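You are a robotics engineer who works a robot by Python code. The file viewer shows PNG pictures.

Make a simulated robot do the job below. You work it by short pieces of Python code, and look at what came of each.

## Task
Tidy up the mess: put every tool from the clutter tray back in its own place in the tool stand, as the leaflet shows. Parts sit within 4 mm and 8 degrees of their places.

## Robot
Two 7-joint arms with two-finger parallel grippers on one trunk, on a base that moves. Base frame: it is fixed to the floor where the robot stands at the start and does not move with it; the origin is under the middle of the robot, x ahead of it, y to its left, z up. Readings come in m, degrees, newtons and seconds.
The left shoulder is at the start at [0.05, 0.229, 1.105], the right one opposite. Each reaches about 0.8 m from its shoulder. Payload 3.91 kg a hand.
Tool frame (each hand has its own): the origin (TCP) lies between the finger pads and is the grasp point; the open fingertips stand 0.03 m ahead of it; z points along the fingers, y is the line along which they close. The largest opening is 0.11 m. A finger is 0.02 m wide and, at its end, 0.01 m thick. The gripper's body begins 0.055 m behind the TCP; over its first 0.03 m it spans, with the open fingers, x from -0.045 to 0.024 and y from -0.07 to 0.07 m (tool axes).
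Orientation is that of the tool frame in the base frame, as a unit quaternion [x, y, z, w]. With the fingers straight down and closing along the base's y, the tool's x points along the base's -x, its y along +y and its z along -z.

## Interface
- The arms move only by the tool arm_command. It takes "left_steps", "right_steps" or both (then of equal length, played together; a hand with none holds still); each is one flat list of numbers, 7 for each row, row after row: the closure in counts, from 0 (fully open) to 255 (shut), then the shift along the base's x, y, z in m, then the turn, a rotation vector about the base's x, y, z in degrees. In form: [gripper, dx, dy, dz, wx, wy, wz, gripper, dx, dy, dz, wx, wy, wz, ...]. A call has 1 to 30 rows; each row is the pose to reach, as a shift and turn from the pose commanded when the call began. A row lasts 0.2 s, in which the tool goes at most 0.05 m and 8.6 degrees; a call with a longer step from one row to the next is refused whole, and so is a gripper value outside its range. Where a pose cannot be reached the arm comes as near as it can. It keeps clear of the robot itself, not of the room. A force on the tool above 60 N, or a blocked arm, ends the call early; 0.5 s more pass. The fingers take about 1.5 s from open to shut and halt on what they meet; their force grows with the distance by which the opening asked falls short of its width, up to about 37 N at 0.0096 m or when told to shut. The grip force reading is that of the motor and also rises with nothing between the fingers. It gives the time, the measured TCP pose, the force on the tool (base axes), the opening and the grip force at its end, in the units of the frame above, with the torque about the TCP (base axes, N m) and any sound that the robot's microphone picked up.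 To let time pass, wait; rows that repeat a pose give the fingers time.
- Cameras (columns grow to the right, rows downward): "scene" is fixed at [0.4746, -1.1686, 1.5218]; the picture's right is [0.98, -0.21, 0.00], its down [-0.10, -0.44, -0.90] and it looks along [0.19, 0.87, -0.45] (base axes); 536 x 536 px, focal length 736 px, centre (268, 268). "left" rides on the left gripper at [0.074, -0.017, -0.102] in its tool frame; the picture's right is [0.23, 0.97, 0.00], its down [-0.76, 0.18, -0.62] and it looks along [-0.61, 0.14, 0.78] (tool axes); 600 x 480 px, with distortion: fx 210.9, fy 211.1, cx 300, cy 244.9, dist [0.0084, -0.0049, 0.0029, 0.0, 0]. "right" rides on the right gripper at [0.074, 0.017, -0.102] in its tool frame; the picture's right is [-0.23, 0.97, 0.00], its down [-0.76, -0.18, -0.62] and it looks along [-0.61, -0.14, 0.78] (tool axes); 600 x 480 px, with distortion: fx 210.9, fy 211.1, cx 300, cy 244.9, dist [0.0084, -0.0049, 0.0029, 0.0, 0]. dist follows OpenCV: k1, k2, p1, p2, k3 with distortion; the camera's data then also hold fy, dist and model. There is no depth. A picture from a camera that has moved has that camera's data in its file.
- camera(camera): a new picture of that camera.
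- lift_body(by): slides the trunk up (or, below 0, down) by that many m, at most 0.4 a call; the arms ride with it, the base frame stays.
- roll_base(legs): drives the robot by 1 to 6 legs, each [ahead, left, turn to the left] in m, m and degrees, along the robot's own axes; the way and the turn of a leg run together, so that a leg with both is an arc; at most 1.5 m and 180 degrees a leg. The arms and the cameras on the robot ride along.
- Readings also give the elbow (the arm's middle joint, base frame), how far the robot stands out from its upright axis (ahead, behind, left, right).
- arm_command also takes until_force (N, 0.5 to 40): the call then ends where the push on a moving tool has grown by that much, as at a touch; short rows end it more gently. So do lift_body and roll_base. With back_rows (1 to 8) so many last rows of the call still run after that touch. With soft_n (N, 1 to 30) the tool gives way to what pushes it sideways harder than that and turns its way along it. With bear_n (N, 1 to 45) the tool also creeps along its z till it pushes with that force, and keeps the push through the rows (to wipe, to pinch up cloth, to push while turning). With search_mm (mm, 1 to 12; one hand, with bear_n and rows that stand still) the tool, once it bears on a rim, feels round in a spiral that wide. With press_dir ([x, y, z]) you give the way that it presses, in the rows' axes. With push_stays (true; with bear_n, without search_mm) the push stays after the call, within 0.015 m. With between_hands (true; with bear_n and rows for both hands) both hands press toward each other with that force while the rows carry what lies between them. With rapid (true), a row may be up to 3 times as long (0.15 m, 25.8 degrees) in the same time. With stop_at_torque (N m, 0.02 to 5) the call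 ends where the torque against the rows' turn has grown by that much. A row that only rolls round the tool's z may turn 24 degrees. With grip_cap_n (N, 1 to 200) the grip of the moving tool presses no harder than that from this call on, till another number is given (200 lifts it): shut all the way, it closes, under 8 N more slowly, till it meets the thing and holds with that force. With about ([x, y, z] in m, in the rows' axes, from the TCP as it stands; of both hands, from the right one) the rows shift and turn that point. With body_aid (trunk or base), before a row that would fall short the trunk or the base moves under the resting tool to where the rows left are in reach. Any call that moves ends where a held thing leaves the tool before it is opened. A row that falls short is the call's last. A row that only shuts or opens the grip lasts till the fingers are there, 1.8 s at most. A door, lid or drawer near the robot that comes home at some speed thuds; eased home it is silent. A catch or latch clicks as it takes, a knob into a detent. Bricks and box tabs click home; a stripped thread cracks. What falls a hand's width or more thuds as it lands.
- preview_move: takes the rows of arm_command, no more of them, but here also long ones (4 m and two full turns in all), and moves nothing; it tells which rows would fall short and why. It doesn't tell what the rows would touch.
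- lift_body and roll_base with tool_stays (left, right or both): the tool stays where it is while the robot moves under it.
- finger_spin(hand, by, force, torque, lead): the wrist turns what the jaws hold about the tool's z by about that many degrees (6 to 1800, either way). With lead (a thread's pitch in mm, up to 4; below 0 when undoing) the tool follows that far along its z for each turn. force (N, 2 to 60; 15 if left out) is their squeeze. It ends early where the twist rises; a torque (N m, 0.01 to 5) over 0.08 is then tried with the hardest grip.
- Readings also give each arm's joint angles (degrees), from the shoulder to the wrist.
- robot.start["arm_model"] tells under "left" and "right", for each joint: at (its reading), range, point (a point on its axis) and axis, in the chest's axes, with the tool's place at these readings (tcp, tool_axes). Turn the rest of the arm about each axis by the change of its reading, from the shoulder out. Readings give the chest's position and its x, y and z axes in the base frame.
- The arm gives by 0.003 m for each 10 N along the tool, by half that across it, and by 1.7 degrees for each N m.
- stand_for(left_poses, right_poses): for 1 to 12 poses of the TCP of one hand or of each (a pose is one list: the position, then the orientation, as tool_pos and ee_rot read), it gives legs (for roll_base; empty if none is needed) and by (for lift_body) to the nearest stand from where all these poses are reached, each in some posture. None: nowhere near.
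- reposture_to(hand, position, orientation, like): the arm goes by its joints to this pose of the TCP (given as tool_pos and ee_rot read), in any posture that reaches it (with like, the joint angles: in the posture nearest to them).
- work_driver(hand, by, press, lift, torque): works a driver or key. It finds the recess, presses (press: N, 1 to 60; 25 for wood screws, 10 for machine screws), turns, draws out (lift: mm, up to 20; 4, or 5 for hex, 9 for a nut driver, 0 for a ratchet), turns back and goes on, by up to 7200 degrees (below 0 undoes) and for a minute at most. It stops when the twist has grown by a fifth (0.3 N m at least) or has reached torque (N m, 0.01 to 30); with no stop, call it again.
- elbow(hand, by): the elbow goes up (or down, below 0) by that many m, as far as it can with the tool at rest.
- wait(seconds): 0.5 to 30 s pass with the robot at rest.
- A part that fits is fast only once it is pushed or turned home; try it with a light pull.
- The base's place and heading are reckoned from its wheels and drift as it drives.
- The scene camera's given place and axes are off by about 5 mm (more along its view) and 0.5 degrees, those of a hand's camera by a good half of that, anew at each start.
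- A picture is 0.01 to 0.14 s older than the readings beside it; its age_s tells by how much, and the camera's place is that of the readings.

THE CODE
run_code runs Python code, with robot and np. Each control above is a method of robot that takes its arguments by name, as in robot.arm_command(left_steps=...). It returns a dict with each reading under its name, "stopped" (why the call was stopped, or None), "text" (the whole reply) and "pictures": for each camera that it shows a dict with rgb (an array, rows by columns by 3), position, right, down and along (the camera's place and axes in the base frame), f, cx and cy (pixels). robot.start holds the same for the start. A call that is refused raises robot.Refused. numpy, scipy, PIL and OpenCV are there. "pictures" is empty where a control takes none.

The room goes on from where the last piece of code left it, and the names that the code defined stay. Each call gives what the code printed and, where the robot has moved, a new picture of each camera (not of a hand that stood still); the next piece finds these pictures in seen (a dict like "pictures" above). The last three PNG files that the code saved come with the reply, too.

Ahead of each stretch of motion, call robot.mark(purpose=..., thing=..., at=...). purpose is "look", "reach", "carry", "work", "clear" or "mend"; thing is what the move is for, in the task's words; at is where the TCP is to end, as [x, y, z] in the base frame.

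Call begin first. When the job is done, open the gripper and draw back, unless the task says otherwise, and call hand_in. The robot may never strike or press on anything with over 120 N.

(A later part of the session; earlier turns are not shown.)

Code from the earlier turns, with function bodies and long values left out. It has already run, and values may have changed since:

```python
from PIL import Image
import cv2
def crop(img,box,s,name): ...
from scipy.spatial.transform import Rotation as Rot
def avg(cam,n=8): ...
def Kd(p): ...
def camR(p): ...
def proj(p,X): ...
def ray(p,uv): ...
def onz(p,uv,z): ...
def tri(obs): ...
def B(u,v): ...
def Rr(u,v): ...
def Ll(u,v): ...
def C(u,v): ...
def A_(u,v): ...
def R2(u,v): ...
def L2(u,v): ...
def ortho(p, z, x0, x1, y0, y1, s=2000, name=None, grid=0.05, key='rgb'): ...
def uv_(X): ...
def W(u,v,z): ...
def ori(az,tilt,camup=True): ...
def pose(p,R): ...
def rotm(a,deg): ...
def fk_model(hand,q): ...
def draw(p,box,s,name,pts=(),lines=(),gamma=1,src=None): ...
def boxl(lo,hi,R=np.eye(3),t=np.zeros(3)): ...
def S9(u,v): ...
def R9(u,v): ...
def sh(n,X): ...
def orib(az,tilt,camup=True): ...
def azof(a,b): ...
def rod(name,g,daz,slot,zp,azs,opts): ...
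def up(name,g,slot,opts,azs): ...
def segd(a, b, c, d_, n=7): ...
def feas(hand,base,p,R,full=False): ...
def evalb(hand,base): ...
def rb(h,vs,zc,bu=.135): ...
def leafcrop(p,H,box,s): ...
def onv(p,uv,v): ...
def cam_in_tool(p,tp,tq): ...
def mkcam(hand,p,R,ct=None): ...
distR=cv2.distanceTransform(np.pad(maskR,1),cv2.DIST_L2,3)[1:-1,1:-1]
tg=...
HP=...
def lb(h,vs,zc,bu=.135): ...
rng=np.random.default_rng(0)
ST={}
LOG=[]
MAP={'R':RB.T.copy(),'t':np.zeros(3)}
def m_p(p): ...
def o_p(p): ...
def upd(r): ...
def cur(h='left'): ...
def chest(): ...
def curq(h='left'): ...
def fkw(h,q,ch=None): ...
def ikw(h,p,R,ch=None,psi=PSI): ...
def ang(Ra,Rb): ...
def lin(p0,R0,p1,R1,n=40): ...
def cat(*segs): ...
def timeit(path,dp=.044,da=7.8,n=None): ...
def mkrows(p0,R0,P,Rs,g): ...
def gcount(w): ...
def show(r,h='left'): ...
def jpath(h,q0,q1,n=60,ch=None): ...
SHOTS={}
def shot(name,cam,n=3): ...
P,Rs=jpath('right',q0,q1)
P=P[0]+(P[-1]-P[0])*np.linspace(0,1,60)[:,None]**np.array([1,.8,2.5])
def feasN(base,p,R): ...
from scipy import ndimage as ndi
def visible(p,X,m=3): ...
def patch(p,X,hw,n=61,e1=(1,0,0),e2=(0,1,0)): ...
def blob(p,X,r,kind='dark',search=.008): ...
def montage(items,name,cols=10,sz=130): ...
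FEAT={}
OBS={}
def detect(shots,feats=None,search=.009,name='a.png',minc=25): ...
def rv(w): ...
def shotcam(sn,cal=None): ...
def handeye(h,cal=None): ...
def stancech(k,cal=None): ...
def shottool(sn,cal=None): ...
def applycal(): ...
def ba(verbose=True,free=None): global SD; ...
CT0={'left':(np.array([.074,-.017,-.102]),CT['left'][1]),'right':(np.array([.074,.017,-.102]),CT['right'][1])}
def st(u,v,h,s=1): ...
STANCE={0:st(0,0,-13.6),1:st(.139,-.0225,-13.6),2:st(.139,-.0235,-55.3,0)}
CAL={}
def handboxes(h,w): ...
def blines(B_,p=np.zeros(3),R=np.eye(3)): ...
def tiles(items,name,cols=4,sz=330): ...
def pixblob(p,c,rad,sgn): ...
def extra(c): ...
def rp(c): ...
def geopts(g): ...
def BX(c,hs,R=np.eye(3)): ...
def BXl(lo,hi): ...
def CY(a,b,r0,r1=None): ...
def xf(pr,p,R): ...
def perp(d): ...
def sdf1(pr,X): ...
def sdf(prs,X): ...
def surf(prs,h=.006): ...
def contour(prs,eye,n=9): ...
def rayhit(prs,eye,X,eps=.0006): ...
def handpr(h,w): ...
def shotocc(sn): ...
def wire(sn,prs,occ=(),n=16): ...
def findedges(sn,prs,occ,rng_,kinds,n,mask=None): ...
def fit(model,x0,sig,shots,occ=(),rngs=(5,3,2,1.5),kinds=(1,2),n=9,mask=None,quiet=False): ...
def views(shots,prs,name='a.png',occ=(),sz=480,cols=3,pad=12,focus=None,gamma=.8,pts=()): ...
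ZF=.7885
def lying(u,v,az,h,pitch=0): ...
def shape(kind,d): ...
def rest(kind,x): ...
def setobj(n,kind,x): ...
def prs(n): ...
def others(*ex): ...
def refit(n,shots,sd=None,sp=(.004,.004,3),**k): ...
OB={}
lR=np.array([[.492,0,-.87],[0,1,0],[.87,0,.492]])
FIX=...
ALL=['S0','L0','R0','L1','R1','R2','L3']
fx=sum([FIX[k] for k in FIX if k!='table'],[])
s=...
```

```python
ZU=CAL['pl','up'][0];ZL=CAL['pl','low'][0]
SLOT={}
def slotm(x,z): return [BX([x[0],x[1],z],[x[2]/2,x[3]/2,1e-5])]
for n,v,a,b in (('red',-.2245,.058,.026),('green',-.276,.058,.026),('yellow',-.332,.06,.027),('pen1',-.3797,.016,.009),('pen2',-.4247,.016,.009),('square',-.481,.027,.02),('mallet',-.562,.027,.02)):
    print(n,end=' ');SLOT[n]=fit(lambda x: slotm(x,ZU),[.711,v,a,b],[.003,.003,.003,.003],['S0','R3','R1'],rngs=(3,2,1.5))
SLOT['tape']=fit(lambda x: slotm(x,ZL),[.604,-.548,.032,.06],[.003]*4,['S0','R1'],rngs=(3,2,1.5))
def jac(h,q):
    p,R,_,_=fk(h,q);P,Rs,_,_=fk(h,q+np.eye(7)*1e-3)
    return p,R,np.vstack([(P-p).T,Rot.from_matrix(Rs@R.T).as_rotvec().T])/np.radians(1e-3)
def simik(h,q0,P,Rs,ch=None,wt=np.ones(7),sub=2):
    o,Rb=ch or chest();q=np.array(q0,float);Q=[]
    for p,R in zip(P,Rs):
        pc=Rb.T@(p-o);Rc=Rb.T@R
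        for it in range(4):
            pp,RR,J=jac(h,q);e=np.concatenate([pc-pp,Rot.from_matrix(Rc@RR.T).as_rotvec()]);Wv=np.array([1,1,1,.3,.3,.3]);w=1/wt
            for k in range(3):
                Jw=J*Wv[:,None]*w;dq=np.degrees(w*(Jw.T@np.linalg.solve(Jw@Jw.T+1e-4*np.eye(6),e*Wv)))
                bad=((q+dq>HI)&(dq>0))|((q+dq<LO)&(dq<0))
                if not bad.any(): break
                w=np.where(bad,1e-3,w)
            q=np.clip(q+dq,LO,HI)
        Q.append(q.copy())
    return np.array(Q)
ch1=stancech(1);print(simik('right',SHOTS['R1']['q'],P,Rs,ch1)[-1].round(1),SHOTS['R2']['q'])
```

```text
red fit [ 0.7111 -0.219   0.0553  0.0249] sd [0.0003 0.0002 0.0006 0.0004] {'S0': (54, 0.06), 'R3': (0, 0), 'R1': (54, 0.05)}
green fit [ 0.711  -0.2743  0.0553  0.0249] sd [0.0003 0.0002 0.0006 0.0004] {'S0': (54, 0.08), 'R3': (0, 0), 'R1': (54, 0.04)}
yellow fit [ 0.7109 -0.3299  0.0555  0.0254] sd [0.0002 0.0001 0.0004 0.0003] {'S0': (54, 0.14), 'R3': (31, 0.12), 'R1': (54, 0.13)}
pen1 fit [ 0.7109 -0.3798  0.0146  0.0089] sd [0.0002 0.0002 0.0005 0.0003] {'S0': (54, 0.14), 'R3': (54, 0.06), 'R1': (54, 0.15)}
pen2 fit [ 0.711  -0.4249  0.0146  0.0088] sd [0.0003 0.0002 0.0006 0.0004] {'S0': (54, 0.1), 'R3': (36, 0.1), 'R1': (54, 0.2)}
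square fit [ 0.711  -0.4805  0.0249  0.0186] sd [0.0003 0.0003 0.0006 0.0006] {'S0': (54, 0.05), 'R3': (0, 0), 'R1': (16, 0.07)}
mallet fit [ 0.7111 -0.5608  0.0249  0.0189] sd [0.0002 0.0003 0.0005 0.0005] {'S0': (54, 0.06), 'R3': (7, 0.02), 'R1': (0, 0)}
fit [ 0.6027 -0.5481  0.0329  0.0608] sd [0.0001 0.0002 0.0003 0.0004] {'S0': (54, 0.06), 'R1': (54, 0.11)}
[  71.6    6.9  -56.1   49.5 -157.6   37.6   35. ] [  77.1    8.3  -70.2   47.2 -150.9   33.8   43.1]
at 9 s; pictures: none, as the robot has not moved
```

```python
open('/workdir/runs/start0/plan.py','w').write('''
def scene(*ex):
    D={n:prs(n) for n in OB if n not in ex};D.update({k:v for k,v in FIX.items() if k not in ex});return D
def clear(path,w,ex=(),held=None,h='left',step=1,top=4,hand=True):
    P,Rs=path;P=np.reshape(P,(-1,3))[::step];Rs=np.reshape(Rs,(-1,3,3))[::step]
    pts=surf(handpr(h,w),.008) if hand else np.zeros((0,3))
    if held is not None: pts=np.vstack([pts,surf(held,.008)])
    X=(P[:,None]+pts@np.swapaxes(Rs,1,2));o=[];Xf=X.reshape(-1,3);low=np.where(Xf[:,2]<1.12)[0];Xl=Xf[low]
    for n,pr in scene(*ex).items():
        s=surf(pr,.2);lo=s.min(0)-.04;hi=s.max(0)+.04;k=np.where(((Xl>lo)&(Xl<hi)).all(1))[0]
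        if len(k): d=sdf(pr,Xl[k]);j=d.argmin();i=low[k[j]];o.append((round(float(d[j])*1e3,1),n,int(i//len(pts))*step,tuple(int(round(a*1e3)) for a in pts[i%len(pts)])))
    return sorted(o)[:top]
def armclear(h,Q,ex=(),ch=None):
    p,R,E,Wr=fkw(h,np.reshape(Q,(-1,7)),ch);o,Rb=ch or chest();S=o+Rb@np.array([.05,.229*sg(h),0]);t=np.linspace(0,1,9)[None,:,None]
    X=np.concatenate([S*(1-t)+E[:,None]*t,E[:,None]*(1-t)+Wr[:,None]*t],1);rad=np.concatenate([np.linspace(.05,.062,9),np.linspace(.062,.042,9)])
    return sorted((round(float((sdf(pr,X)-rad).min())*1e3),n) for n,pr in scene(*ex).items())[:2]
def toolR(daz,th,side=True): return orib(daz,th,side)
def grasp(n,s,th,side=True,c=.002,flip=False):
    """lowest fingertip corner at distance s from the tool's lower end, c above the tray floor"""
    o=OB[n];ax=o['R'][:,2];daz=np.degrees(np.arctan2(-ax[1],-ax[0]));R=orib(daz,th,side)
    k=np.array([.01,0,.03]) if R[2,0]<-1e-6 else (np.array([-.01,0,.03]) if R[2,0]>1e-6 else np.array([0,0,.03]))
    g=o['p']+ax*s;g[2]=ZF+c;return g-R@k,R
def inhand(n,p,R): o=OB[n];return R.T@(o['p']-p),R.T@o['R']
def heldpr(n,ih): o=OB[n];return xf(shape(o['kind'],o['d']),*ih)
def toolfor(ih,po,Ro): R=Ro@ih[1].T;return po-R@ih[0],R
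def bestq(p,R,like,h='left',ch=None):
    q,m,E=ikw(h,p,R,ch)
    if len(q)==0: return None
    c=np.sqrt((((q-like)*np.array([1,1,1,1,.6,.6,.4]))**2).sum(1))+3*np.maximum(0,15-m);return q[c.argmin()]
def bez(ctrl,n=80):
    from scipy.interpolate import BSpline
    c=np.array(ctrl,float);k=min(3,len(c)-1);t=np.concatenate([np.zeros(k),np.linspace(0,1,len(c)-k+1),np.ones(k)])
    return BSpline(t,c,k)(np.linspace(0,1,n))
def sstep(a,b,n=80):
    t=np.clip((np.linspace(0,1,n)-a)/(b-a),0,1);return .5*t+.5*t*t*(3-2*t)
def cpath(ctrl,R0,R1,a=0.,b=1.,n=80,mid=None):
    P=bez(ctrl,n);f=sstep(a,b,n)
    if mid is None: return P,Rot.from_rotvec(f[:,None]*Rot.from_matrix(R1@R0.T).as_rotvec()).as_matrix()@R0
    from scipy.spatial.transform import RotationSpline
    K=[R0]+list(mid)+[R1];d=np.concatenate([[0],np.cumsum([ang(K[i],K[i+1])+1 for i in range(len(K)-1)])])
    return P,RotationSpline(d/d[-1],Rot.from_matrix(np.array(K)))(f).as_matrix()
''')
exec(open('/workdir/runs/start0/plan.py').read())
CH=stancech(2)
def chest(): return CH
FIX['rim']=[BXl([.514,-.018,ZF],[.524,.456,ZF+.024]),BXl([1.102,-.018,ZF],[1.112,.456,ZF+.026]),BXl([.515,-.022,ZF],[1.105,-.013,ZF+.004]),BXl([.515,.443,ZF],[1.105,.452,ZF+.004])]
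FIX['block']=[BXl([.605,-.125,ZF],[.80,-.058,.847])]
FIX['pegs']=[CY([.603,v,ZL],[.603,v,ZL+.03],.004) for v in (-.219,-.283,-.354)]+[CY([.603,-.445,ZL],[.603,-.445,ZL+.02],.017)]
x=OB['square']['x'].copy();x[4:6]=.022,.016;setobj('square','square',x)
for th in (35,40,45):
  for s in (.068,.074):
    p,R=grasp('square',s,th);ih=inhand('square',p,R);pp,Rp=toolfor(ih,np.array([.711,-.4805,ZU-.045]),np.eye(3))
    print(th,s,clear((p,R),.042),'|',clear((pp,Rp),.036,ex=['square']),pp)
print(bestq(p,R,np.array([40,92,-70,59,74,-86,-50])).round(),bestq(pp,Rp,np.array([76,35,-68,64,81,-53,-11])).round())
```

```text
35 0.068 [(2.0, 'table', 0, (-10, -31, 30)), (9.7, 'dsm', 0, (-45, 16, -60)), (10.0, 'square', 0, (-10, 21, 23)), (15.3, 'mallet', 0, (10, -31, 23))] | [(6.8, 'stand', 0, (10, -28, 30))] [ 0.711  -0.4562  0.8902]
35 0.074 [(2.0, 'table', 0, (-10, -31, 30)), (6.1, 'dsm', 0, (-45, 16, -60)), (10.0, 'square', 0, (-10, 21, 23)), (15.4, 'mallet', 0, (10, -31, 30))] | [(12.8, 'stand', 0, (10, -28, 30))] [ 0.711  -0.4562  0.8962]
40 0.068 [(2.0, 'table', 0, (-10, -31, 30)), (3.5, 'dsm', 0, (-45, 16, -60)), (10.0, 'square', 0, (3, 21, 30)), (15.4, 'mallet', 0, (10, -31, 23))] | [(7.9, 'stand', 0, (10, -28, 30))] [ 0.711  -0.4571  0.8928]
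40 0.074 [(-1.4, 'dsm', 0, (-45, 16, -60)), (2.0, 'table', 0, (-10, -31, 30)), (10.0, 'square', 0, (-10, 21, 23)), (15.6, 'mallet', 0, (10, -31, 30))] | [(13.9, 'stand', 0, (10, -28, 30))] [ 0.711  -0.4571  0.8988]
45 0.068 [(-3.5, 'dsm', 0, (-45, 8, -68)), (2.0, 'table', 0, (-10, -31, 30)), (10.0, 'square', 0, (-3, -21, 30)), (15.4, 'mallet', 0, (10, -31, 30))] | [(9.0, 'stand', 0, (10, -28, 30))] [ 0.711  -0.4582  0.8953]
45 0.074 [(-5.9, 'dsm', 0, (-45, 16, -60)), (2.0, 'table', 0, (-10, -31, 30)), (10.0, 'square', 0, (-10, 21, 23)), (15.9, 'mallet', 0, (10, -31, 30))] | [(15.0, 'stand', 0, (10, -28, 30))] [ 0.711  -0.4582  0.9013]
[ 16.  89. -53.  51.  74. -84. -55.] [ 72.  39. -71.  67.  83. -47. -13.]
at 9 s; pictures: none, as the robot has not moved
```

```python
pg,Rg=grasp('square',.072,35);pre=pg+[0,0,.09]
q0=curq();qs,m,E=ikw('left',pre,Rg)
for qq,mm,e in zip(qs,m,E):
    if qq[5]<0 and -110<qq[2]<-40 and abs(round(qq[2])%3)==0: print(qq.round(),int(mm),e.round(2))
q1=bestq(pre,Rg,np.array([45,92,-72,55,70,-84,-50]));print(q1.round())
P,Rs=jpath('left',q0,q1)
for k in range(0,60,6): print(P[k],Rs[k][:,2].round(2))
print(len(timeit((P,Rs))[0]),clear((P,Rs),.11))
out=[];qr=curq('right')
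for it in range(20000):
    R=orib(rng.uniform(-45,20),rng.uniform(45,85),True)@Rz(np.array(rng.uniform(-40,40)))
    p=np.array([0,rng.uniform(-.62,-.38),rng.uniform(.88,1.0)]);p[0]=.43-(HP@R.T)[:,0].max()
    c=mkcam('right',p,R);q=proj(c,tg+[.008,-.003,-.007])
    if q.min()<0 or q[:,0].max()>599 or q[:,1].max()>479: continue
    if distR[q[:,1].astype(int),q[:,0].astype(int)].min()<6: continue
    res=np.linalg.norm(proj(c,tg+[.008,-.002,-.007])-q,axis=1);out.append((res[:10].mean(),res.min(),p,R))
out.sort(key=lambda x:-x[0]);k=0
for o in out[:150]:
    qq=bestq(o[2],o[3],qr,'right')
    if qq is not None and np.minimum(qq-LO,HI-qq).min()>15 and qq[5]>15 and k<6: k+=1;print(out.index(o) if False else [i for i,x in enumerate(out) if x is o],round(o[0],2),round(o[1],2),o[2],o[3][:,2].round(2),o[3][:,0].round(2),qq.round())
```

```text
[-36. 121. -54.  59. 143. -59. -74.] 20 [0.63 0.14 1.22]
[-45. 125. -57.  59. 157. -56. -80.] 7 [0.64 0.12 1.21]
[ 37. 103. -66.  59.  83. -87. -62.] 27 [0.59 0.26 1.15]
[ 16. 106. -57.  59.  93. -81. -62.] 33 [0.6  0.25 1.17]
[ -4. 111. -51.  59. 107. -73. -63.] 36 [0.61 0.22 1.2 ]
[ -8. 112. -51.  59. 111. -71. -64.] 35 [0.61 0.21 1.2 ]
[-12. 113. -51.  59. 114. -70. -64.] 34 [0.62 0.2  1.21]
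[-16. 114. -51.  59. 118. -68. -65.] 32 [0.62 0.19 1.21]
[-19. 115. -51.  59. 122. -66. -67.] 31 [0.62 0.19 1.21]
[ 45. 102. -71.  59.  79. -89. -62.]
[ 0.5331 -0.1588  1.0224] [ 0.  0. -1.]
[ 0.4992 -0.191   1.0248] [-0.46 -0.14 -0.88]
[ 0.5042 -0.2362  1.0577] [-0.71 -0.41 -0.57]
[ 0.5697 -0.2803  1.0947] [-0.64 -0.73 -0.23]
[ 0.6905 -0.2949  1.108 ] [-0.26 -0.96 -0.  ]
[ 0.8342 -0.2535  1.0841] [ 0.26 -0.96  0.01]
[ 0.9547 -0.1491  1.0297] [ 0.71 -0.69 -0.17]
[ 1.0149 -0.0013  0.9665] [ 0.88 -0.22 -0.43]
[1.0024 0.1522 0.9179] [ 0.71  0.24 -0.66]
[0.9334 0.2737 0.8996] [ 0.29  0.53 -0.8 ]
47 [(-1.9, 'leaf', 40, (-3, 65, 30)), (18.5, 'tape', 49, (-10, -65, 30)), (25.2, 'dsm', 52, (-10, -65, 30)), (54.5, 'b35', 48, (-10, -65, 30))]
[2] 0.8 0.59 [ 0.3956 -0.4785  0.968 ] [ 0.83 -0.23 -0.51] [0.56 0.23 0.8 ] [  69.   43.  -73.  116. -138.   49.   19.]
[5] 0.79 0.62 [ 0.3976 -0.4694  0.9743] [ 0.79 -0.19 -0.58] [0.61 0.19 0.77] [  72.   41.  -73.  116. -130.   54.   18.]
[7] 0.79 0.56 [ 0.392  -0.4524  0.9739] [ 0.82 -0.3  -0.49] [0.56 0.23 0.79] [  69.   41.  -75.  122. -147.   57.   29.]
[8] 0.79 0.57 [ 0.3973 -0.4811  0.9828] [ 0.83 -0.23 -0.51] [0.56 0.28 0.78] [  71.   43.  -72.  116. -135.   50.   16.]
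[16] 0.77 0.59 [ 0.3933 -0.4483  0.9711] [ 0.8  -0.25 -0.54] [0.59 0.17 0.79] [  70.   41.  -74.  121. -141.   57.   29.]
[17] 0.77 0.56 [ 0.3959 -0.4573  0.9383] [ 0.9  -0.2  -0.39] [0.43 0.32 0.84] [  45.   39.  -56.  119. -149.   45.    7.]
at 9 s; pictures: none, as the robot has not moved
```

```python
from scipy.optimize import minimize
HPL=surf(handpr('left',.11),.05)
def plen(P,Rs):
    dP=np.linalg.norm(np.diff(P,axis=0),axis=1);dA=np.degrees(Rot.from_matrix(Rs[1:]@np.swapaxes(Rs[:-1],1,2)).magnitude())
    return np.hypot(dP/.044,dA/7.8).sum()
OBST=FIX['sd']+FIX['leaf'][:1]+[BXl([.46,-.64,.7],[1.15,.7,.865])]
def dev(P):
    e=P[-1]-P[0];s=np.clip((P-P[0])@e/(e@e),0,1);return np.linalg.norm(P-P[0]-s[:,None]*e,axis=1).max()
pre=pg+[0,0,.11];q1=bestq(pre,Rg,np.array([35,102,-66,59,83,-87,-62]))
def cost(qa,show_=False):
    A=jpath('left',q0,qa,16);B_=jpath('left',qa,q1,16);P,Rs=cat(A,B_)
    d=sdf(OBST,(P[:,None]+HPL@np.swapaxes(Rs,1,2))).min(1)
    c=plen(P,Rs)+300*np.maximum(0,.035-d).sum()+max(0,15-qa[5])+np.maximum(0,12-np.minimum(qa-LO,HI-qa)).sum()+200*max(0,dev(B_[0])-.13)+100*max(0,.2-B_[0][:,1].min())
    if show_: print(plen(*A),plen(*B_),d.min(),dev(B_[0]),A[0][-1],A[1][-1][:,2])
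    return c
best=min((minimize(cost,np.array(s,float),method='Powell',options=dict(maxfev=900)) for s in ([45,100,-71,85,0,20,-60],[30,110,-60,100,-60,20,-20])),key=lambda r:r.fun)
qa=best.x;print(qa.round(),best.fun,q1.round());cost(qa,True)
A=jpath('left',q0,qa);print(clear(A,.11),armclear('left',simik('left',q0,*A)),simik('left',q0,*A)[-1].round())
for k in range(0,60,10): print(A[0][k],A[1][k][:,2].round(2))
B_=jpath('left',qa,q1)
for k in range(0,60,10): print(B_[0][k],B_[1][k][:,2].round(2))
```

```text
[ 125.  130. -102.   86.   -0.   20. -119.] 50.277875648790214 [ 33. 105. -62.  60.  83. -89. -63.]
29.100421548574857 21.177454100215368 0.03549998889141093 0.12999997818782888 [0.9243 0.2    1.1246] [ 0.8058 -0.4772  0.3507]
[] [(123, 'sd'), (154, 'mallet')] [ 112.  128. -101.   86.   31.   22. -142.]
[ 0.5331 -0.1588  1.0224] [ 0.  0. -1.]
[ 0.5498 -0.1626  1.0447] [-0.28 -0.17 -0.94]
[ 0.5897 -0.1676  1.0891] [-0.44 -0.5  -0.75]
[ 0.6642 -0.1495  1.1473] [-0.36 -0.84 -0.41]
[ 0.7662 -0.0795  1.1947] [-0.02 -1.   -0.  ]
[0.8669 0.0518 1.194 ] [ 0.44 -0.84  0.3 ]
[0.9243 0.2    1.1246] [ 0.81 -0.48  0.35]
[0.9649 0.2662 1.1205] [ 0.96 -0.21  0.16]
[0.9877 0.3155 1.1016] [ 0.99  0.06 -0.08]
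[0.9889 0.345  1.066 ] [ 0.89  0.3  -0.35]
[0.9655 0.3557 1.0179] [ 0.64  0.47 -0.61]
[0.917  0.3504 0.9673] [ 0.27  0.56 -0.78]
at 9 s; pictures: none, as the robot has not moved
```

```python
pRp,RRp=out[2][2],out[2][3]
def fkc(h='left'): return fkw(h,curq(h))[:2]
Pn,Rn=timeit(A);print(len(Pn))
pr0_,Rr0_=fkc('right');Bp=lin(pr0_,Rr0_,pRp,RRp);Pr,Rr_=timeit(Bp,n=16)
Pr=np.vstack([Pr,np.repeat(Pr[-1:],len(Pn)-len(Pr),0)]);Rr_=np.concatenate([Rr_,np.repeat(Rr_[-1:],len(Pn)-len(Rr_),0)])
print(clear(Bp,.11,h='right'))
rl=mkrows(A[0][0],A[1][0],Pn,Rn,np.linspace(0,gcount(.044),len(Pn)));rr=mkrows(pr0_,Rr0_,Pr,Rr_,0)
tx=robot.preview_move(left_steps=rl,right_steps=rr)['text'];print(tx)
if tx.startswith('every') and len(Pn)<=30:
    robot.mark(purpose='reach',thing='try square',at=list(map(float,o_p(pg))))
    r=upd(robot.arm_command(left_steps=rl,right_steps=rr));show(r);show(r,'right');print(fkc()[0],A[0][-1],fkc('right')[0],pRp,ST['trunk travel left (down, up)'])
```

```text
26
[]
left hand would fall short: row 25 (row 25: the arm is stretched; short by 0.029 m and 294.0 degrees; another posture of the arm reaches the last pose; with body_aid the robot looks for a place from which the rows are in reach)
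at 9 s; pictures: scene
```

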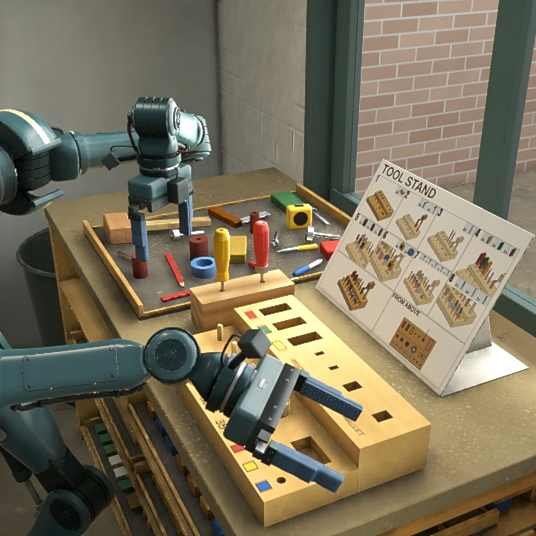

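```python
def unwrap(Rs,R0):
    w=Rot.from_matrix(Rs@R0.T).as_rotvec(degrees=True);prev=np.zeros(3)
    for i in range(len(w)):
        n=np.linalg.norm(w[i]);alt=w[i]*(1-360/n) if n>1e-6 else w[i]
        if np.linalg.norm(alt-prev)<np.linalg.norm(w[i]-prev): w[i]=alt
        prev=w[i]
    return w
s=open('/workdir/runs/start0/helpers.py').read()
s=s.replace("dA=np.degrees(Rot.from_matrix(Rs[1:]@np.swapaxes(Rs[:-1],1,2)).magnitude())","dA=np.linalg.norm(np.diff(unwrap(Rs,Rs[0]),axis=0),axis=1)")
s=s.replace("for p,R,gg in zip(P,Rs,g):","for p,w,gg in zip(P,unwrap(Rs,R0),g):").replace("M@Rot.from_matrix(R@R0.T).as_rotvec(degrees=True)","M@w")
open('/workdir/runs/start0/helpers.py','w').write(s)
exec(s[s.index('def timeit'):s.index('def gcount')])
Pn,Rn=timeit(A);print(len(Pn))
Pr,Rr_=timeit(Bp,n=16)
Pr=np.vstack([Pr,np.repeat(Pr[-1:],len(Pn)-len(Pr),0)]);Rr_=np.concatenate([Rr_,np.repeat(Rr_[-1:],len(Pn)-len(Rr_),0)])
rl=mkrows(A[0][0],A[1][0],Pn,Rn,np.linspace(0,gcount(.044),len(Pn)));rr=mkrows(pr0_,Rr0_,Pr,Rr_,0)
tx=robot.preview_move(left_steps=rl,right_steps=rr)['text'];print(tx)
if tx.startswith('every') and len(Pn)<=30:
    robot.mark(purpose='reach',thing='try square',at=list(map(float,o_p(pg))))
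    r=upd(robot.arm_command(left_steps=rl,right_steps=rr));show(r);show(r,'right');print(fkc()[0],A[0][-1],fkc('right')[0],pRp,ST['trunk travel left (down, up)'])
```

```text
26
every row is in reach
t 15.0 stop None | p [0.9213 0.2003 1.1245] z [ 0.809 -0.472  0.352] F [-0.4  0.5  0.7] T [-0.05 -0.01 -0.01] open 0.0439 gf 0.0 q [ 114.  128. -101.   86.   28.   21. -140.] elb [0.476 0.344 1.03 ]
  > left joints allow a turn about the tool's z of: [100.0, -340.0]
  > right joints allow a turn about the tool's z of: [210.0, -250.0]
t 15.0 stop None | p [ 0.3943 -0.4766  0.9686] z [ 0.829 -0.229 -0.509] F [-0.5 -1.  -0.3] T [0.03 0.01 0.01] open 0.1097 gf 0.0 q [  76.   44.  -81.  117. -138.   46.   25.] elb [-0.056 -0.495  1.047]
  > left joints allow a turn about the tool's z of: [100.0, -340.0]
  > right joints allow a turn about the tool's z of: [210.0, -250.0]
[0.9215 0.2005 1.1263] [0.9243 0.2    1.1246] [ 0.3948 -0.4763  0.9695] [ 0.3956 -0.4785  0.968 ] [-0.327, 0.176]
at 15 s; pictures: scene, right, left
```

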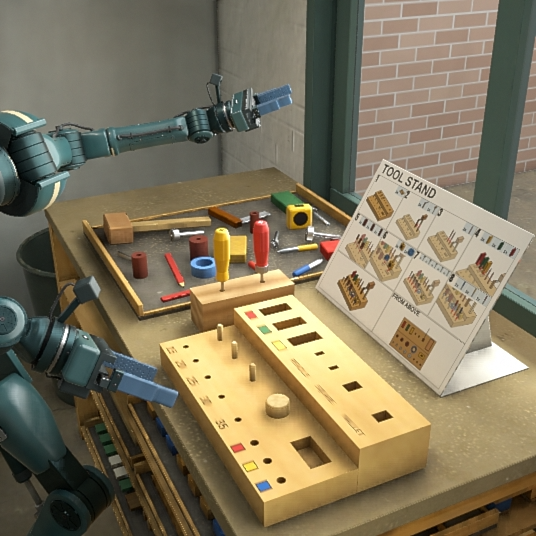

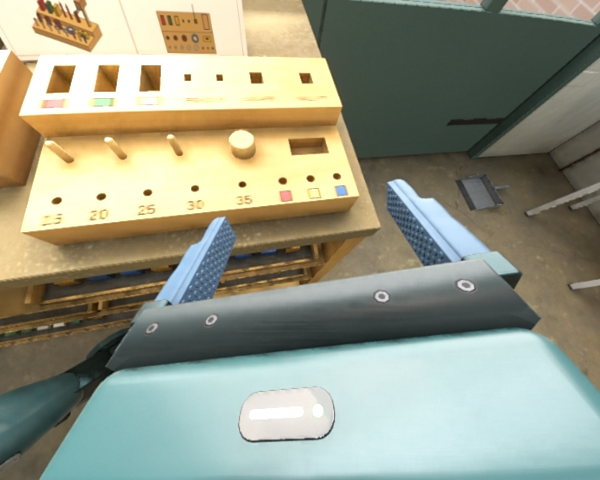

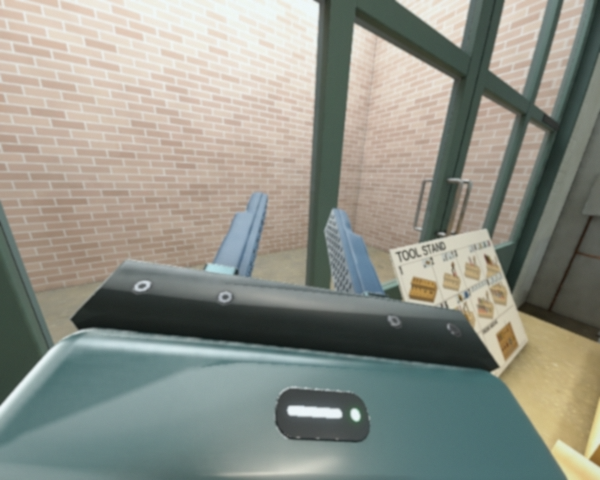

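```python
for L in LOG:
    o=m_p(L['chest position']);M=MAP['R']@np.array(L['chest axes']).T;e=Rot.from_matrix(M).as_euler('zyx',degrees=True)
    print(L['time_s'],o,e.round(2),L['trunk travel left (down, up)'],L['robot x, y, heading'])
    for h in ('left','right'):
        p,R,E,_=fkw(h,np.array(L[h+'_joint angles']),(o,M));print('   ',h,((m_p(L[h+'_tool_pos'])-p)*1e3).round(1),Rot.from_matrix(MAP['R']@Rot.from_quat(L[h+'_ee_rot']).as_matrix()@R.T).as_rotvec(degrees=True).round(2),((m_p(L[h+'_elbow'])-E)*1e3).round(1))
def snap(name,cam,n=3):
    p=shot(name,cam,n);p['stance']=CURST;p['dz']=.178-ST['trunk travel left (down, up)'][1]
    if cam=='scene': p['hands']=[(h,curq(h),ST[h+'_opening'],CURST) for h in ('left','right')]
    p.update(shotcam(name));return p
CURST=2
snap('R4','right',5);snap('S4','scene',2);snap('L4','left',2)
detect(['R4'],[n for n in FEAT if 'r' in FEAT[n]],name='a.png')
print({n:(OBS['R4',n]-proj(SHOTS['R4'],FEAT[n]['X'])).round(1) for n in FEAT if ('R4',n) in OBS})
```

```text
0.0 [-0.0002 -0.0004  1.1045] [-13.6   0.   -0. ] [-0.325, 0.178] [-0.0022, 0.002, 0.0]
    left [0.6 0.6 0.2] [ 0.   -0.1   0.01] [ 0.5 -0.4 -0.5]
    right [ 0.9 -0.2  0.6] [-0.02 -0.03 -0.04] [ 4.7  0.5 -1.7]
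1.6 [ 0.1396 -0.0218  1.105 ] [-13.39   0.02  -0.  ] [-0.325, 0.178] [0.139, 0.0099, 0.1]
    left [-0.6 -0.   1. ] [ 0.01 -0.13  0.01] [-4.7  0.7 -3.3]
    right [ 0.2  0.2 -0.6] [-0.02 -0.05 -0.03] [-0.7  0.9  3.1]
7.1 [ 0.1389 -0.0222  1.1068] [-13.39   0.    -0.  ] [-0.325, 0.178] [0.1433, 0.0116, 0.1]
    left [0.1 0.2 0.8] [ 0.01 -0.03 -0.  ] [-2.5 -0.4 -0.7]
    right [ 1.5 -0.1 -0.7] [-0.1  -0.01  0.16] [ 1.8  1.  -3.9]
9.3 [ 0.1384 -0.0233  1.1073] [-55.4   -0.02   0.02] [-0.327, 0.176] [0.1418, 0.0091, -41.8]
    left [-1.3  1.1 -0.9] [-0.05  0.13  0.05] [-0.4  2.  -2. ]
    right [1.1 1.9 0.9] [ 0.05 -0.01  0.11] [ 1.2  3.3 -2.4]
15.0 [ 0.1388 -0.0212  1.1043] [-55.37   0.    -0.  ] [-0.327, 0.176] [0.1418, 0.0091, -41.8]
    left [-0.3 -1.4 -1.1] [0.02 0.14 0.14] [ 1.9 -1.   0.7]
    right [ 0.2 -2.2 -0.2] [-0.05 -0.09 -0.06] [ 0.9  0.8 -1.6]
{'h15': array([-3.3, -0.5]), 'h20': array([-2.8, -0.7]), 'h25': array([-2.5, -0.7]), 'h30': array([-2.3, -1.1]), 'h35': array([-2.1, -1.2]), 'pr': array([-2. , -1.4]), 'py': array([-1.9, -1.4]), 'pb': array([-2. , -1.7]), 'lr': array([-1.8, -0.8]), 'lb': array([-1.7, -1.7]), 'LR': array([-5.5,  0.5]), 'LG': array([-3. , -1.6]), 'p1': array([-2.8, -1.7]), 'p2': array([-2.4, -1.7])}
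at 15 s; pictures: a.png
```

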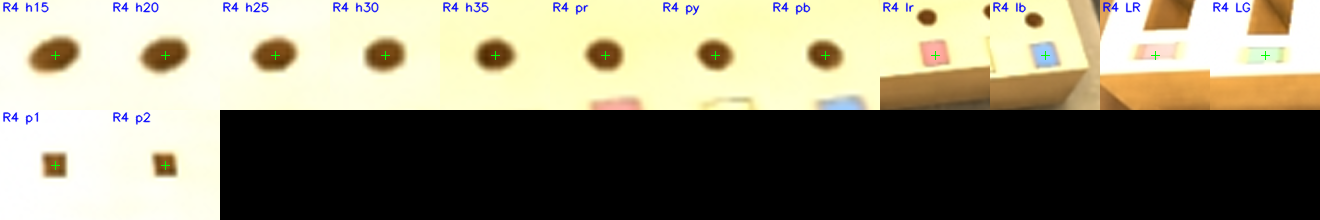

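```python
for k in list(OBS):
    if k[1]=='LR': OBS.pop(k)
FEAT.pop('LR');FEAT['LG']['sig']=.5
for k in (0,1): STANCE[k][1][2]=.002
ba()
for n in ('h15','pb','p1','dm','ds','spot'): print(n,FEAT[n]['X'],(SD['f',n]*1e3).round(1))
print(CAL['sh','R4']*1e3)
qc=curq();B_=jpath('left',qc,q1);print(dev(B_[0]),clear(B_,.044))
for k in range(0,60,10): print(B_[0][k],B_[1][k][:,2].round(2))
```

```text
scene [13.8  0.  -8.3] [0.03 0.12 0.15] sd [1.6 1.6 1.9] [0.07 0.1  0.07]
left [-0.2  0.7  1.4] [-0.25  0.06 -0.1 ] sd [0.6 0.2 1. ] [0.06 0.09 0.06]
right [ 0.  -2.3  1.4] [ 0.29 -0.17  0.22] sd [0.6 0.1 1. ] [0.04 0.07 0.05]
('st', 0) [ 2.  -0.4 -1.3] 0.38
('st', 1) [ 0.8  0.7 -1. ] 0.65
('st', 2) [-0. -0.  0.] -0.0
('pl', 'low') [0.8244] [0.001]
('pl', 'up') [0.8584] [0.0011]
('pl', 'drum') [0.8381] [0.0012]
geo [ 0.0237 -0.0646  0.0252  0.0459  0.0096  0.0295  0.056 ] [0.0005 0.0009 0.0002 0.0003 0.0001 0.0007 0.0004]
{'L0': 0.2, 'L1': 0.3, 'L3': 0.3, 'R0': 0.2, 'R1': 0.2, 'R2': 0.3, 'R3': 0.3, 'R4': 0.4, 'S0': 0.4}
bad []
h15 [ 0.5408 -0.2138  0.8244] [0.6 0.6 1. ]
pb [ 0.5418 -0.5787  0.8244] [0.8 0.6 1. ]
p1 [ 0.7115 -0.3787  0.8584] [0.8 0.6 1.1]
dm [0.5686 0.1509 0.8381] [0.9 0.8 1.2]
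ds [0.8879 0.2547 0.8381] [1.2 1.3 1.2]
spot [0.5814 0.0609 0.7879] [0.8 0.8 1.4]
[-0.128  -0.5133 -0.3487 -1.5718  1.1122 -2.1035]
0.11052933369054149 []
[0.9215 0.2005 1.1263] [ 0.81 -0.47  0.35]
[0.9658 0.2509 1.1044] [ 0.96 -0.25  0.08]
[0.9876 0.2921 1.0739] [ 0.98 -0.01 -0.2 ]
[0.9855 0.3212 1.0358] [ 0.85  0.22 -0.47]
[0.9595 0.3372 0.9941] [ 0.6   0.4  -0.69]
[0.9122 0.341  0.9557] [ 0.25  0.52 -0.82]
at 15 s; pictures: none, as the robot has not moved
```

```python
def repost(p,R,q,h='left'):
    r=upd(robot.reposture_to(hand=h,position=list(map(float,o_p(p))),orientation=list(map(float,Rot.from_matrix(MAP['R'].T@R).as_quat())),like=list(map(float,q))));show(r,h);return r
r=repost(pre,Rg,q1);print(q1.round(),fkc()[0],pre,ang(fkc()[1],Rg),ST['trunk travel left (down, up)'])
snap('L5','left',4);snap('S5','scene',2)
views(['L5','S5'],prs('square')+prs('dsm'),sz=700)
```

```text
t 18.6 stop None | p [0.8568 0.3362 0.9301] z [-0.127  0.56  -0.819] F [0.5 0.9 0.8] T [ 0.01 -0.03  0.02] open 0.0439 gf 0.1 q [ 33. 105. -62.  59.  84. -89. -63.] elb [0.592 0.259 1.163]
[ 33. 105. -62.  60.  83. -89. -63.] [0.8565 0.3347 0.9294] [0.8568 0.3352 0.9308] 0.4225797334973489 [-0.327, 0.176]
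at 19 s; pictures: scene, left, a.png
```

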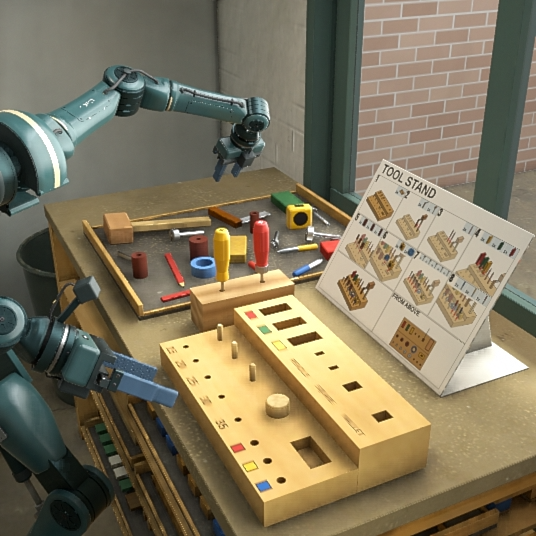

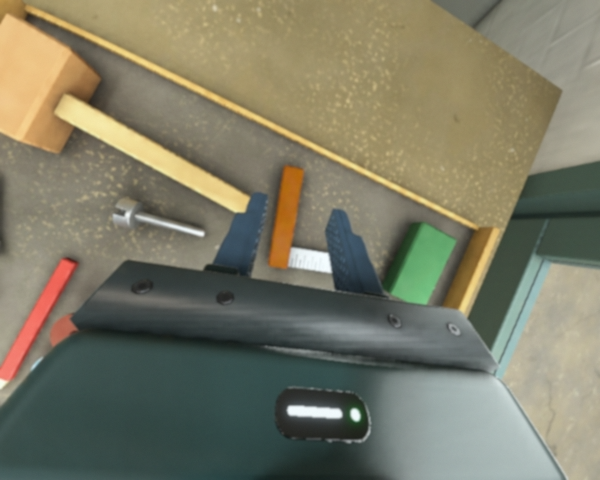

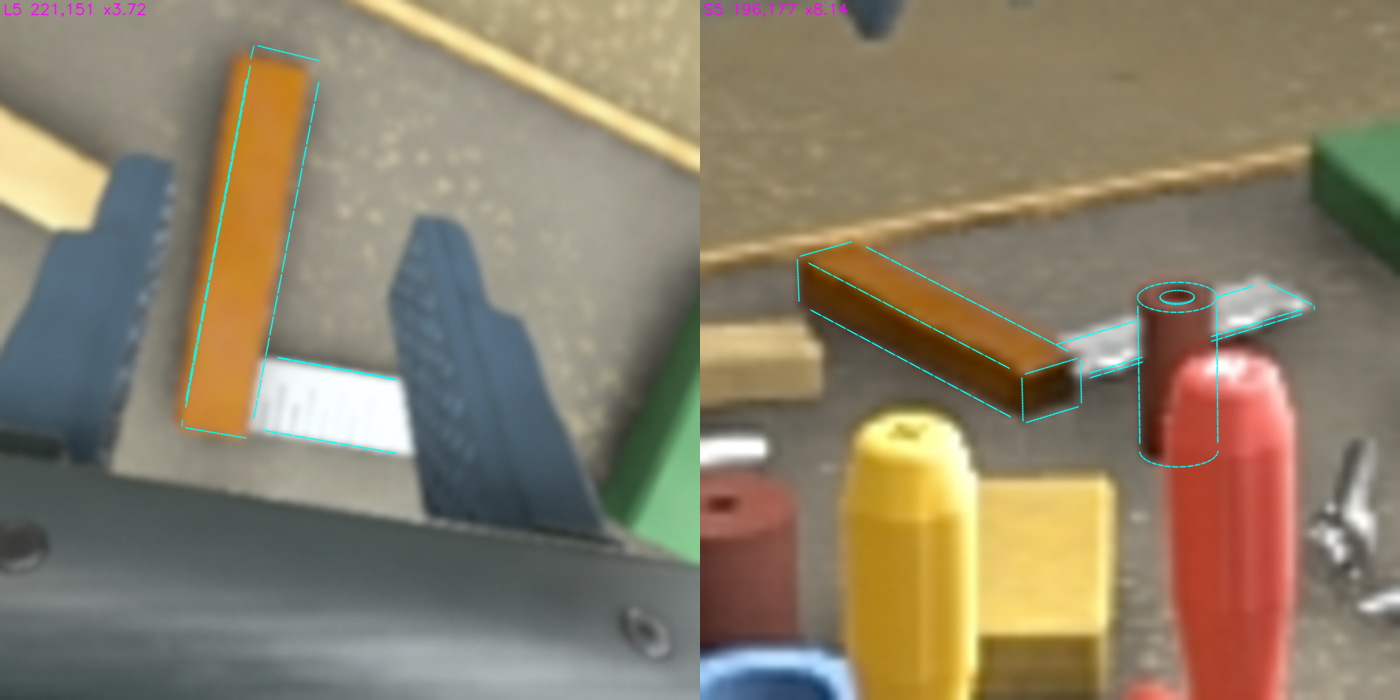

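```python
refit('square',['L5','S0','R0','R2'],sd=[.003,.002,.002,.003,.002,.002]);x=OB['square']['x'].copy()
refit('square',['L5'],sd=[.003,.002,0,0,.002,.002])
setobj('mallet','mallet',[.8042,.3384,170.9,.195,.022,.016,.051,.097,.044])
def malm(x): return xf(shape('mallet',x[5:]),*lying(x[0],x[1],x[2],x[3],x[4]))
xm=fit(malm,[.8042,.3384,170.9,.022,0,.195,.022,.016,.051,.097,.044],[.004,.004,3,.006,3,.005,.003,.003,.005,.005,.004],['L5','S0','L1','L0'],occ=others('mallet'),rngs=(6,4,3,2,1.5))
for n in ('penA','green'): print(n,OB[n]['x']);refit(n,['L5'])
views(['L5','S0','L1'],malm(xm),'a.png',sz=520);views(['L5','S0','R2'],prs('square'),'b.png',sz=520)
```

```text
fit [  0.8365   0.4097 -76.5325   0.1179   0.0225   0.0172   0.0921   0.0245   0.0014] sd [0.0002 0.0002 0.1622 0.0003 0.0002 0.0002 0.0006 0.0003 0.0003] {'L5': (67, 0.15), 'S0': (99, 0.47), 'R0': (76, 0.35), 'R2': (65, 0.5)}
fit [  0.8362   0.4095 -76.2839   0.118    0.0227   0.0172   0.0921   0.0246   0.0013] sd [0.0002 0.0002 0.2054 0.0003 0.0003 0.     0.     0.0004 0.0004] {'L5': (67, 0.13)}
fit [  0.8071   0.345  173.8092   0.0104   3.6739   0.1986   0.0241   0.0132   0.0542   0.0958   0.0376] sd [0.0008 0.0003 0.0884 0.0005 0.133  0.0008 0.0003 0.0003 0.0003 0.0003 0.0002] {'L5': (55, 0.2), 'S0': (126, 0.32), 'L1': (82, 0.27), 'L0': (28, 0.27)}
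penA [  0.6546   0.2184 -97.6756   0.1503   0.0121   0.0057]
fit [  0.6518   0.216  -97.8174   0.1503   0.0121   0.0057] sd [0.0003 0.0002 0.3072 0.     0.     0.    ] {'L5': (49, 0.26)}
green [ 1.0347  0.3166 87.8014  0.1029  0.0529  0.0223]
fit [ 1.0347  0.313  90.3694  0.1029  0.0529  0.0223] sd [0.0005 0.0003 0.456  0.     0.     0.    ] {'L5': (39, 0.35)}
at 19 s; pictures: a.png, b.png
```

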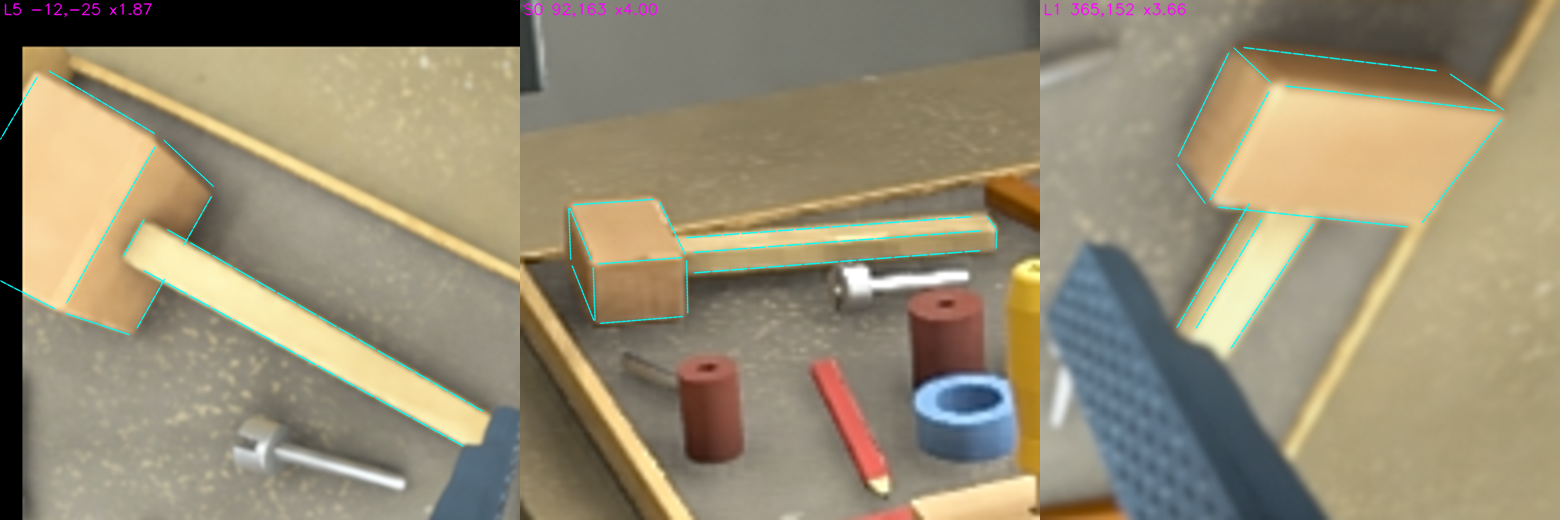

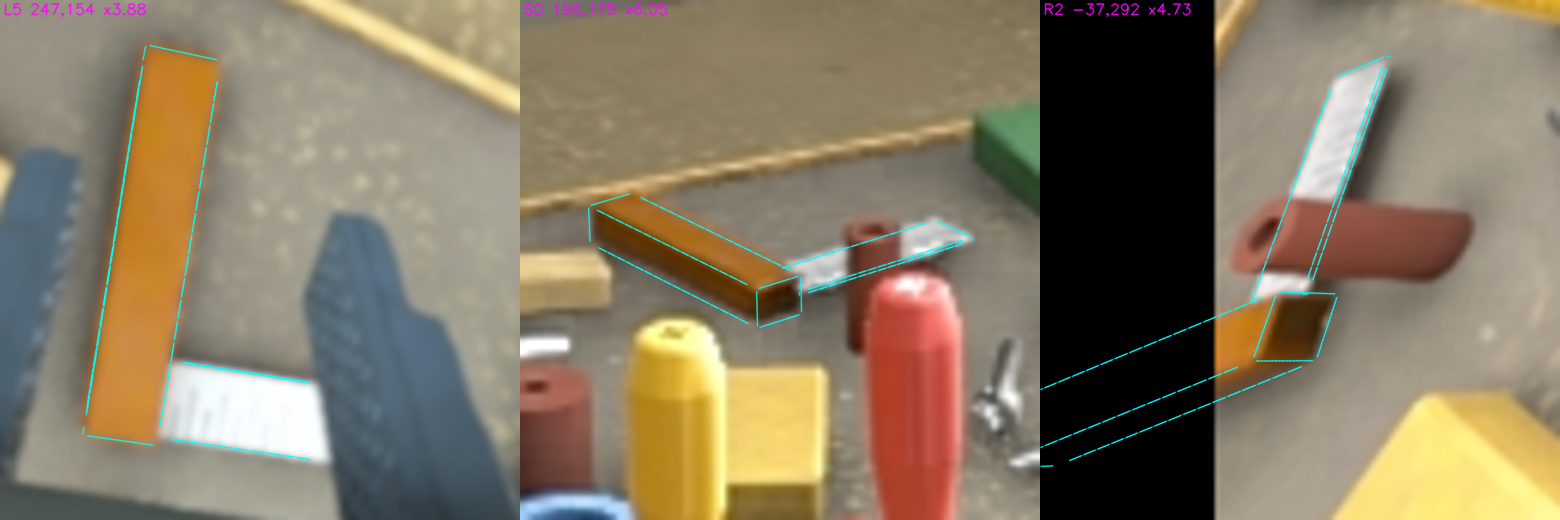

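```python
CMD={'left':(pre.copy(),Rg.copy())}
def run(path,g,h='left',dp=.044,da=7.8,gend=None,hold=0,check=True,quiet=False,n=None,**kw):
    """path starts at the present (FK) pose; g scalar or (g0,g1,a,b) ramp"""
    P,Rs=path;Pn,Rn=timeit(path,dp,da,n)
    if np.ndim(g): G=g[0]+(g[1]-g[0])*np.clip((np.arange(1,len(Pn)+1)/len(Pn)-g[2])/(g[3]-g[2]),0,1)
    else: G=np.full(len(Pn),float(g))
    ex=[G[-1]]*hold+([gend] if gend is not None else [])
    if ex: Pn=np.vstack([Pn]+[Pn[-1:]]*len(ex));Rn=np.concatenate([Rn]+[Rn[-1:]]*len(ex));G=np.concatenate([G,ex])
    nch=int(np.ceil(len(Pn)/30));cuts=np.linspace(0,len(Pn),nch+1).round().astype(int);p0,R0=P[0],Rs[0]
    if check:
        k=np.unique(np.linspace(0,len(Pn)-1,min(30,len(Pn))).round().astype(int))
        tx=robot.preview_move(**{h+'_steps':mkrows(p0,R0,Pn[k],Rn[k],G[k])})['text']
        if not tx.startswith('every'): raise RuntimeError(tx)
    for a,b in zip(cuts[:-1],cuts[1:]):
        r=upd(robot.arm_command(**{h+'_steps':mkrows(p0,R0,Pn[a:b],Rn[a:b],G[a:b])},**kw));p0,R0=Pn[b-1],Rn[b-1]
        if r['stopped']: break
    if not quiet: show(r,h)
    p,R=fkc(h);print('  rows',len(Pn),'err mm',((p-P[-1])*1e3).round(1),'deg',Rot.from_matrix(R@Rs[-1].T).as_rotvec(degrees=True).round(2),'trunk',ST['trunk travel left (down, up)'][1])
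    return r
def mark(purpose,thing,p): robot.mark(purpose=purpose,thing=thing,at=list(map(float,o_p(p))))
pg,Rg=grasp('square',.071,35,c=.003);p0,R0_=fkc();path=cpath([p0,(p0+pg)/2*[0,0,1]+pg*[1,1,0],pg],R0_,Rg,0,.6)
print(clear(path,.044,step=4))
mark('reach','try square',pg);r=run(path,gcount(.044),dp=.03,gend=255)
snap('L6','left',4)
refit('square',['L6'],sp=(.003,.003,2));views(['L6'],prs('square'),sz=800)
```

```text
[(7.1, 'table', 76, (-10, -32, 30)), (10.6, 'square', 72, (-3, -22, 30)), (11.0, 'dsm', 76, (-45, 16, -60)), (12.2, 'mallet', 76, (10, -32, 30))]
t 20.7 stop None | p [0.8547 0.3342 0.8217] z [-0.131  0.561 -0.817] F [ 0.1 -0.3  0.2] T [ 0.01 -0.01  0.03] open 0.0228 gf 36.6 q [ 30.  95. -72.  54.  87. -77. -57.] elb [0.611 0.239 1.115]
  > left joints allow a turn about the tool's z of: [110.0, -220.0]
  rows 6 err mm [-1.  -0.1  0.6] deg [ 0.18 -0.1  -0.38] trunk 0.176
fit [  0.8356   0.4106 -77.12     0.118    0.0227   0.0172   0.0921   0.0246   0.0013] sd [0.0001 0.0001 0.0866 0.     0.     0.     0.     0.     0.    ] {'L6': (50, 0.19)}
at 21 s; pictures: scene, left, a.png
```

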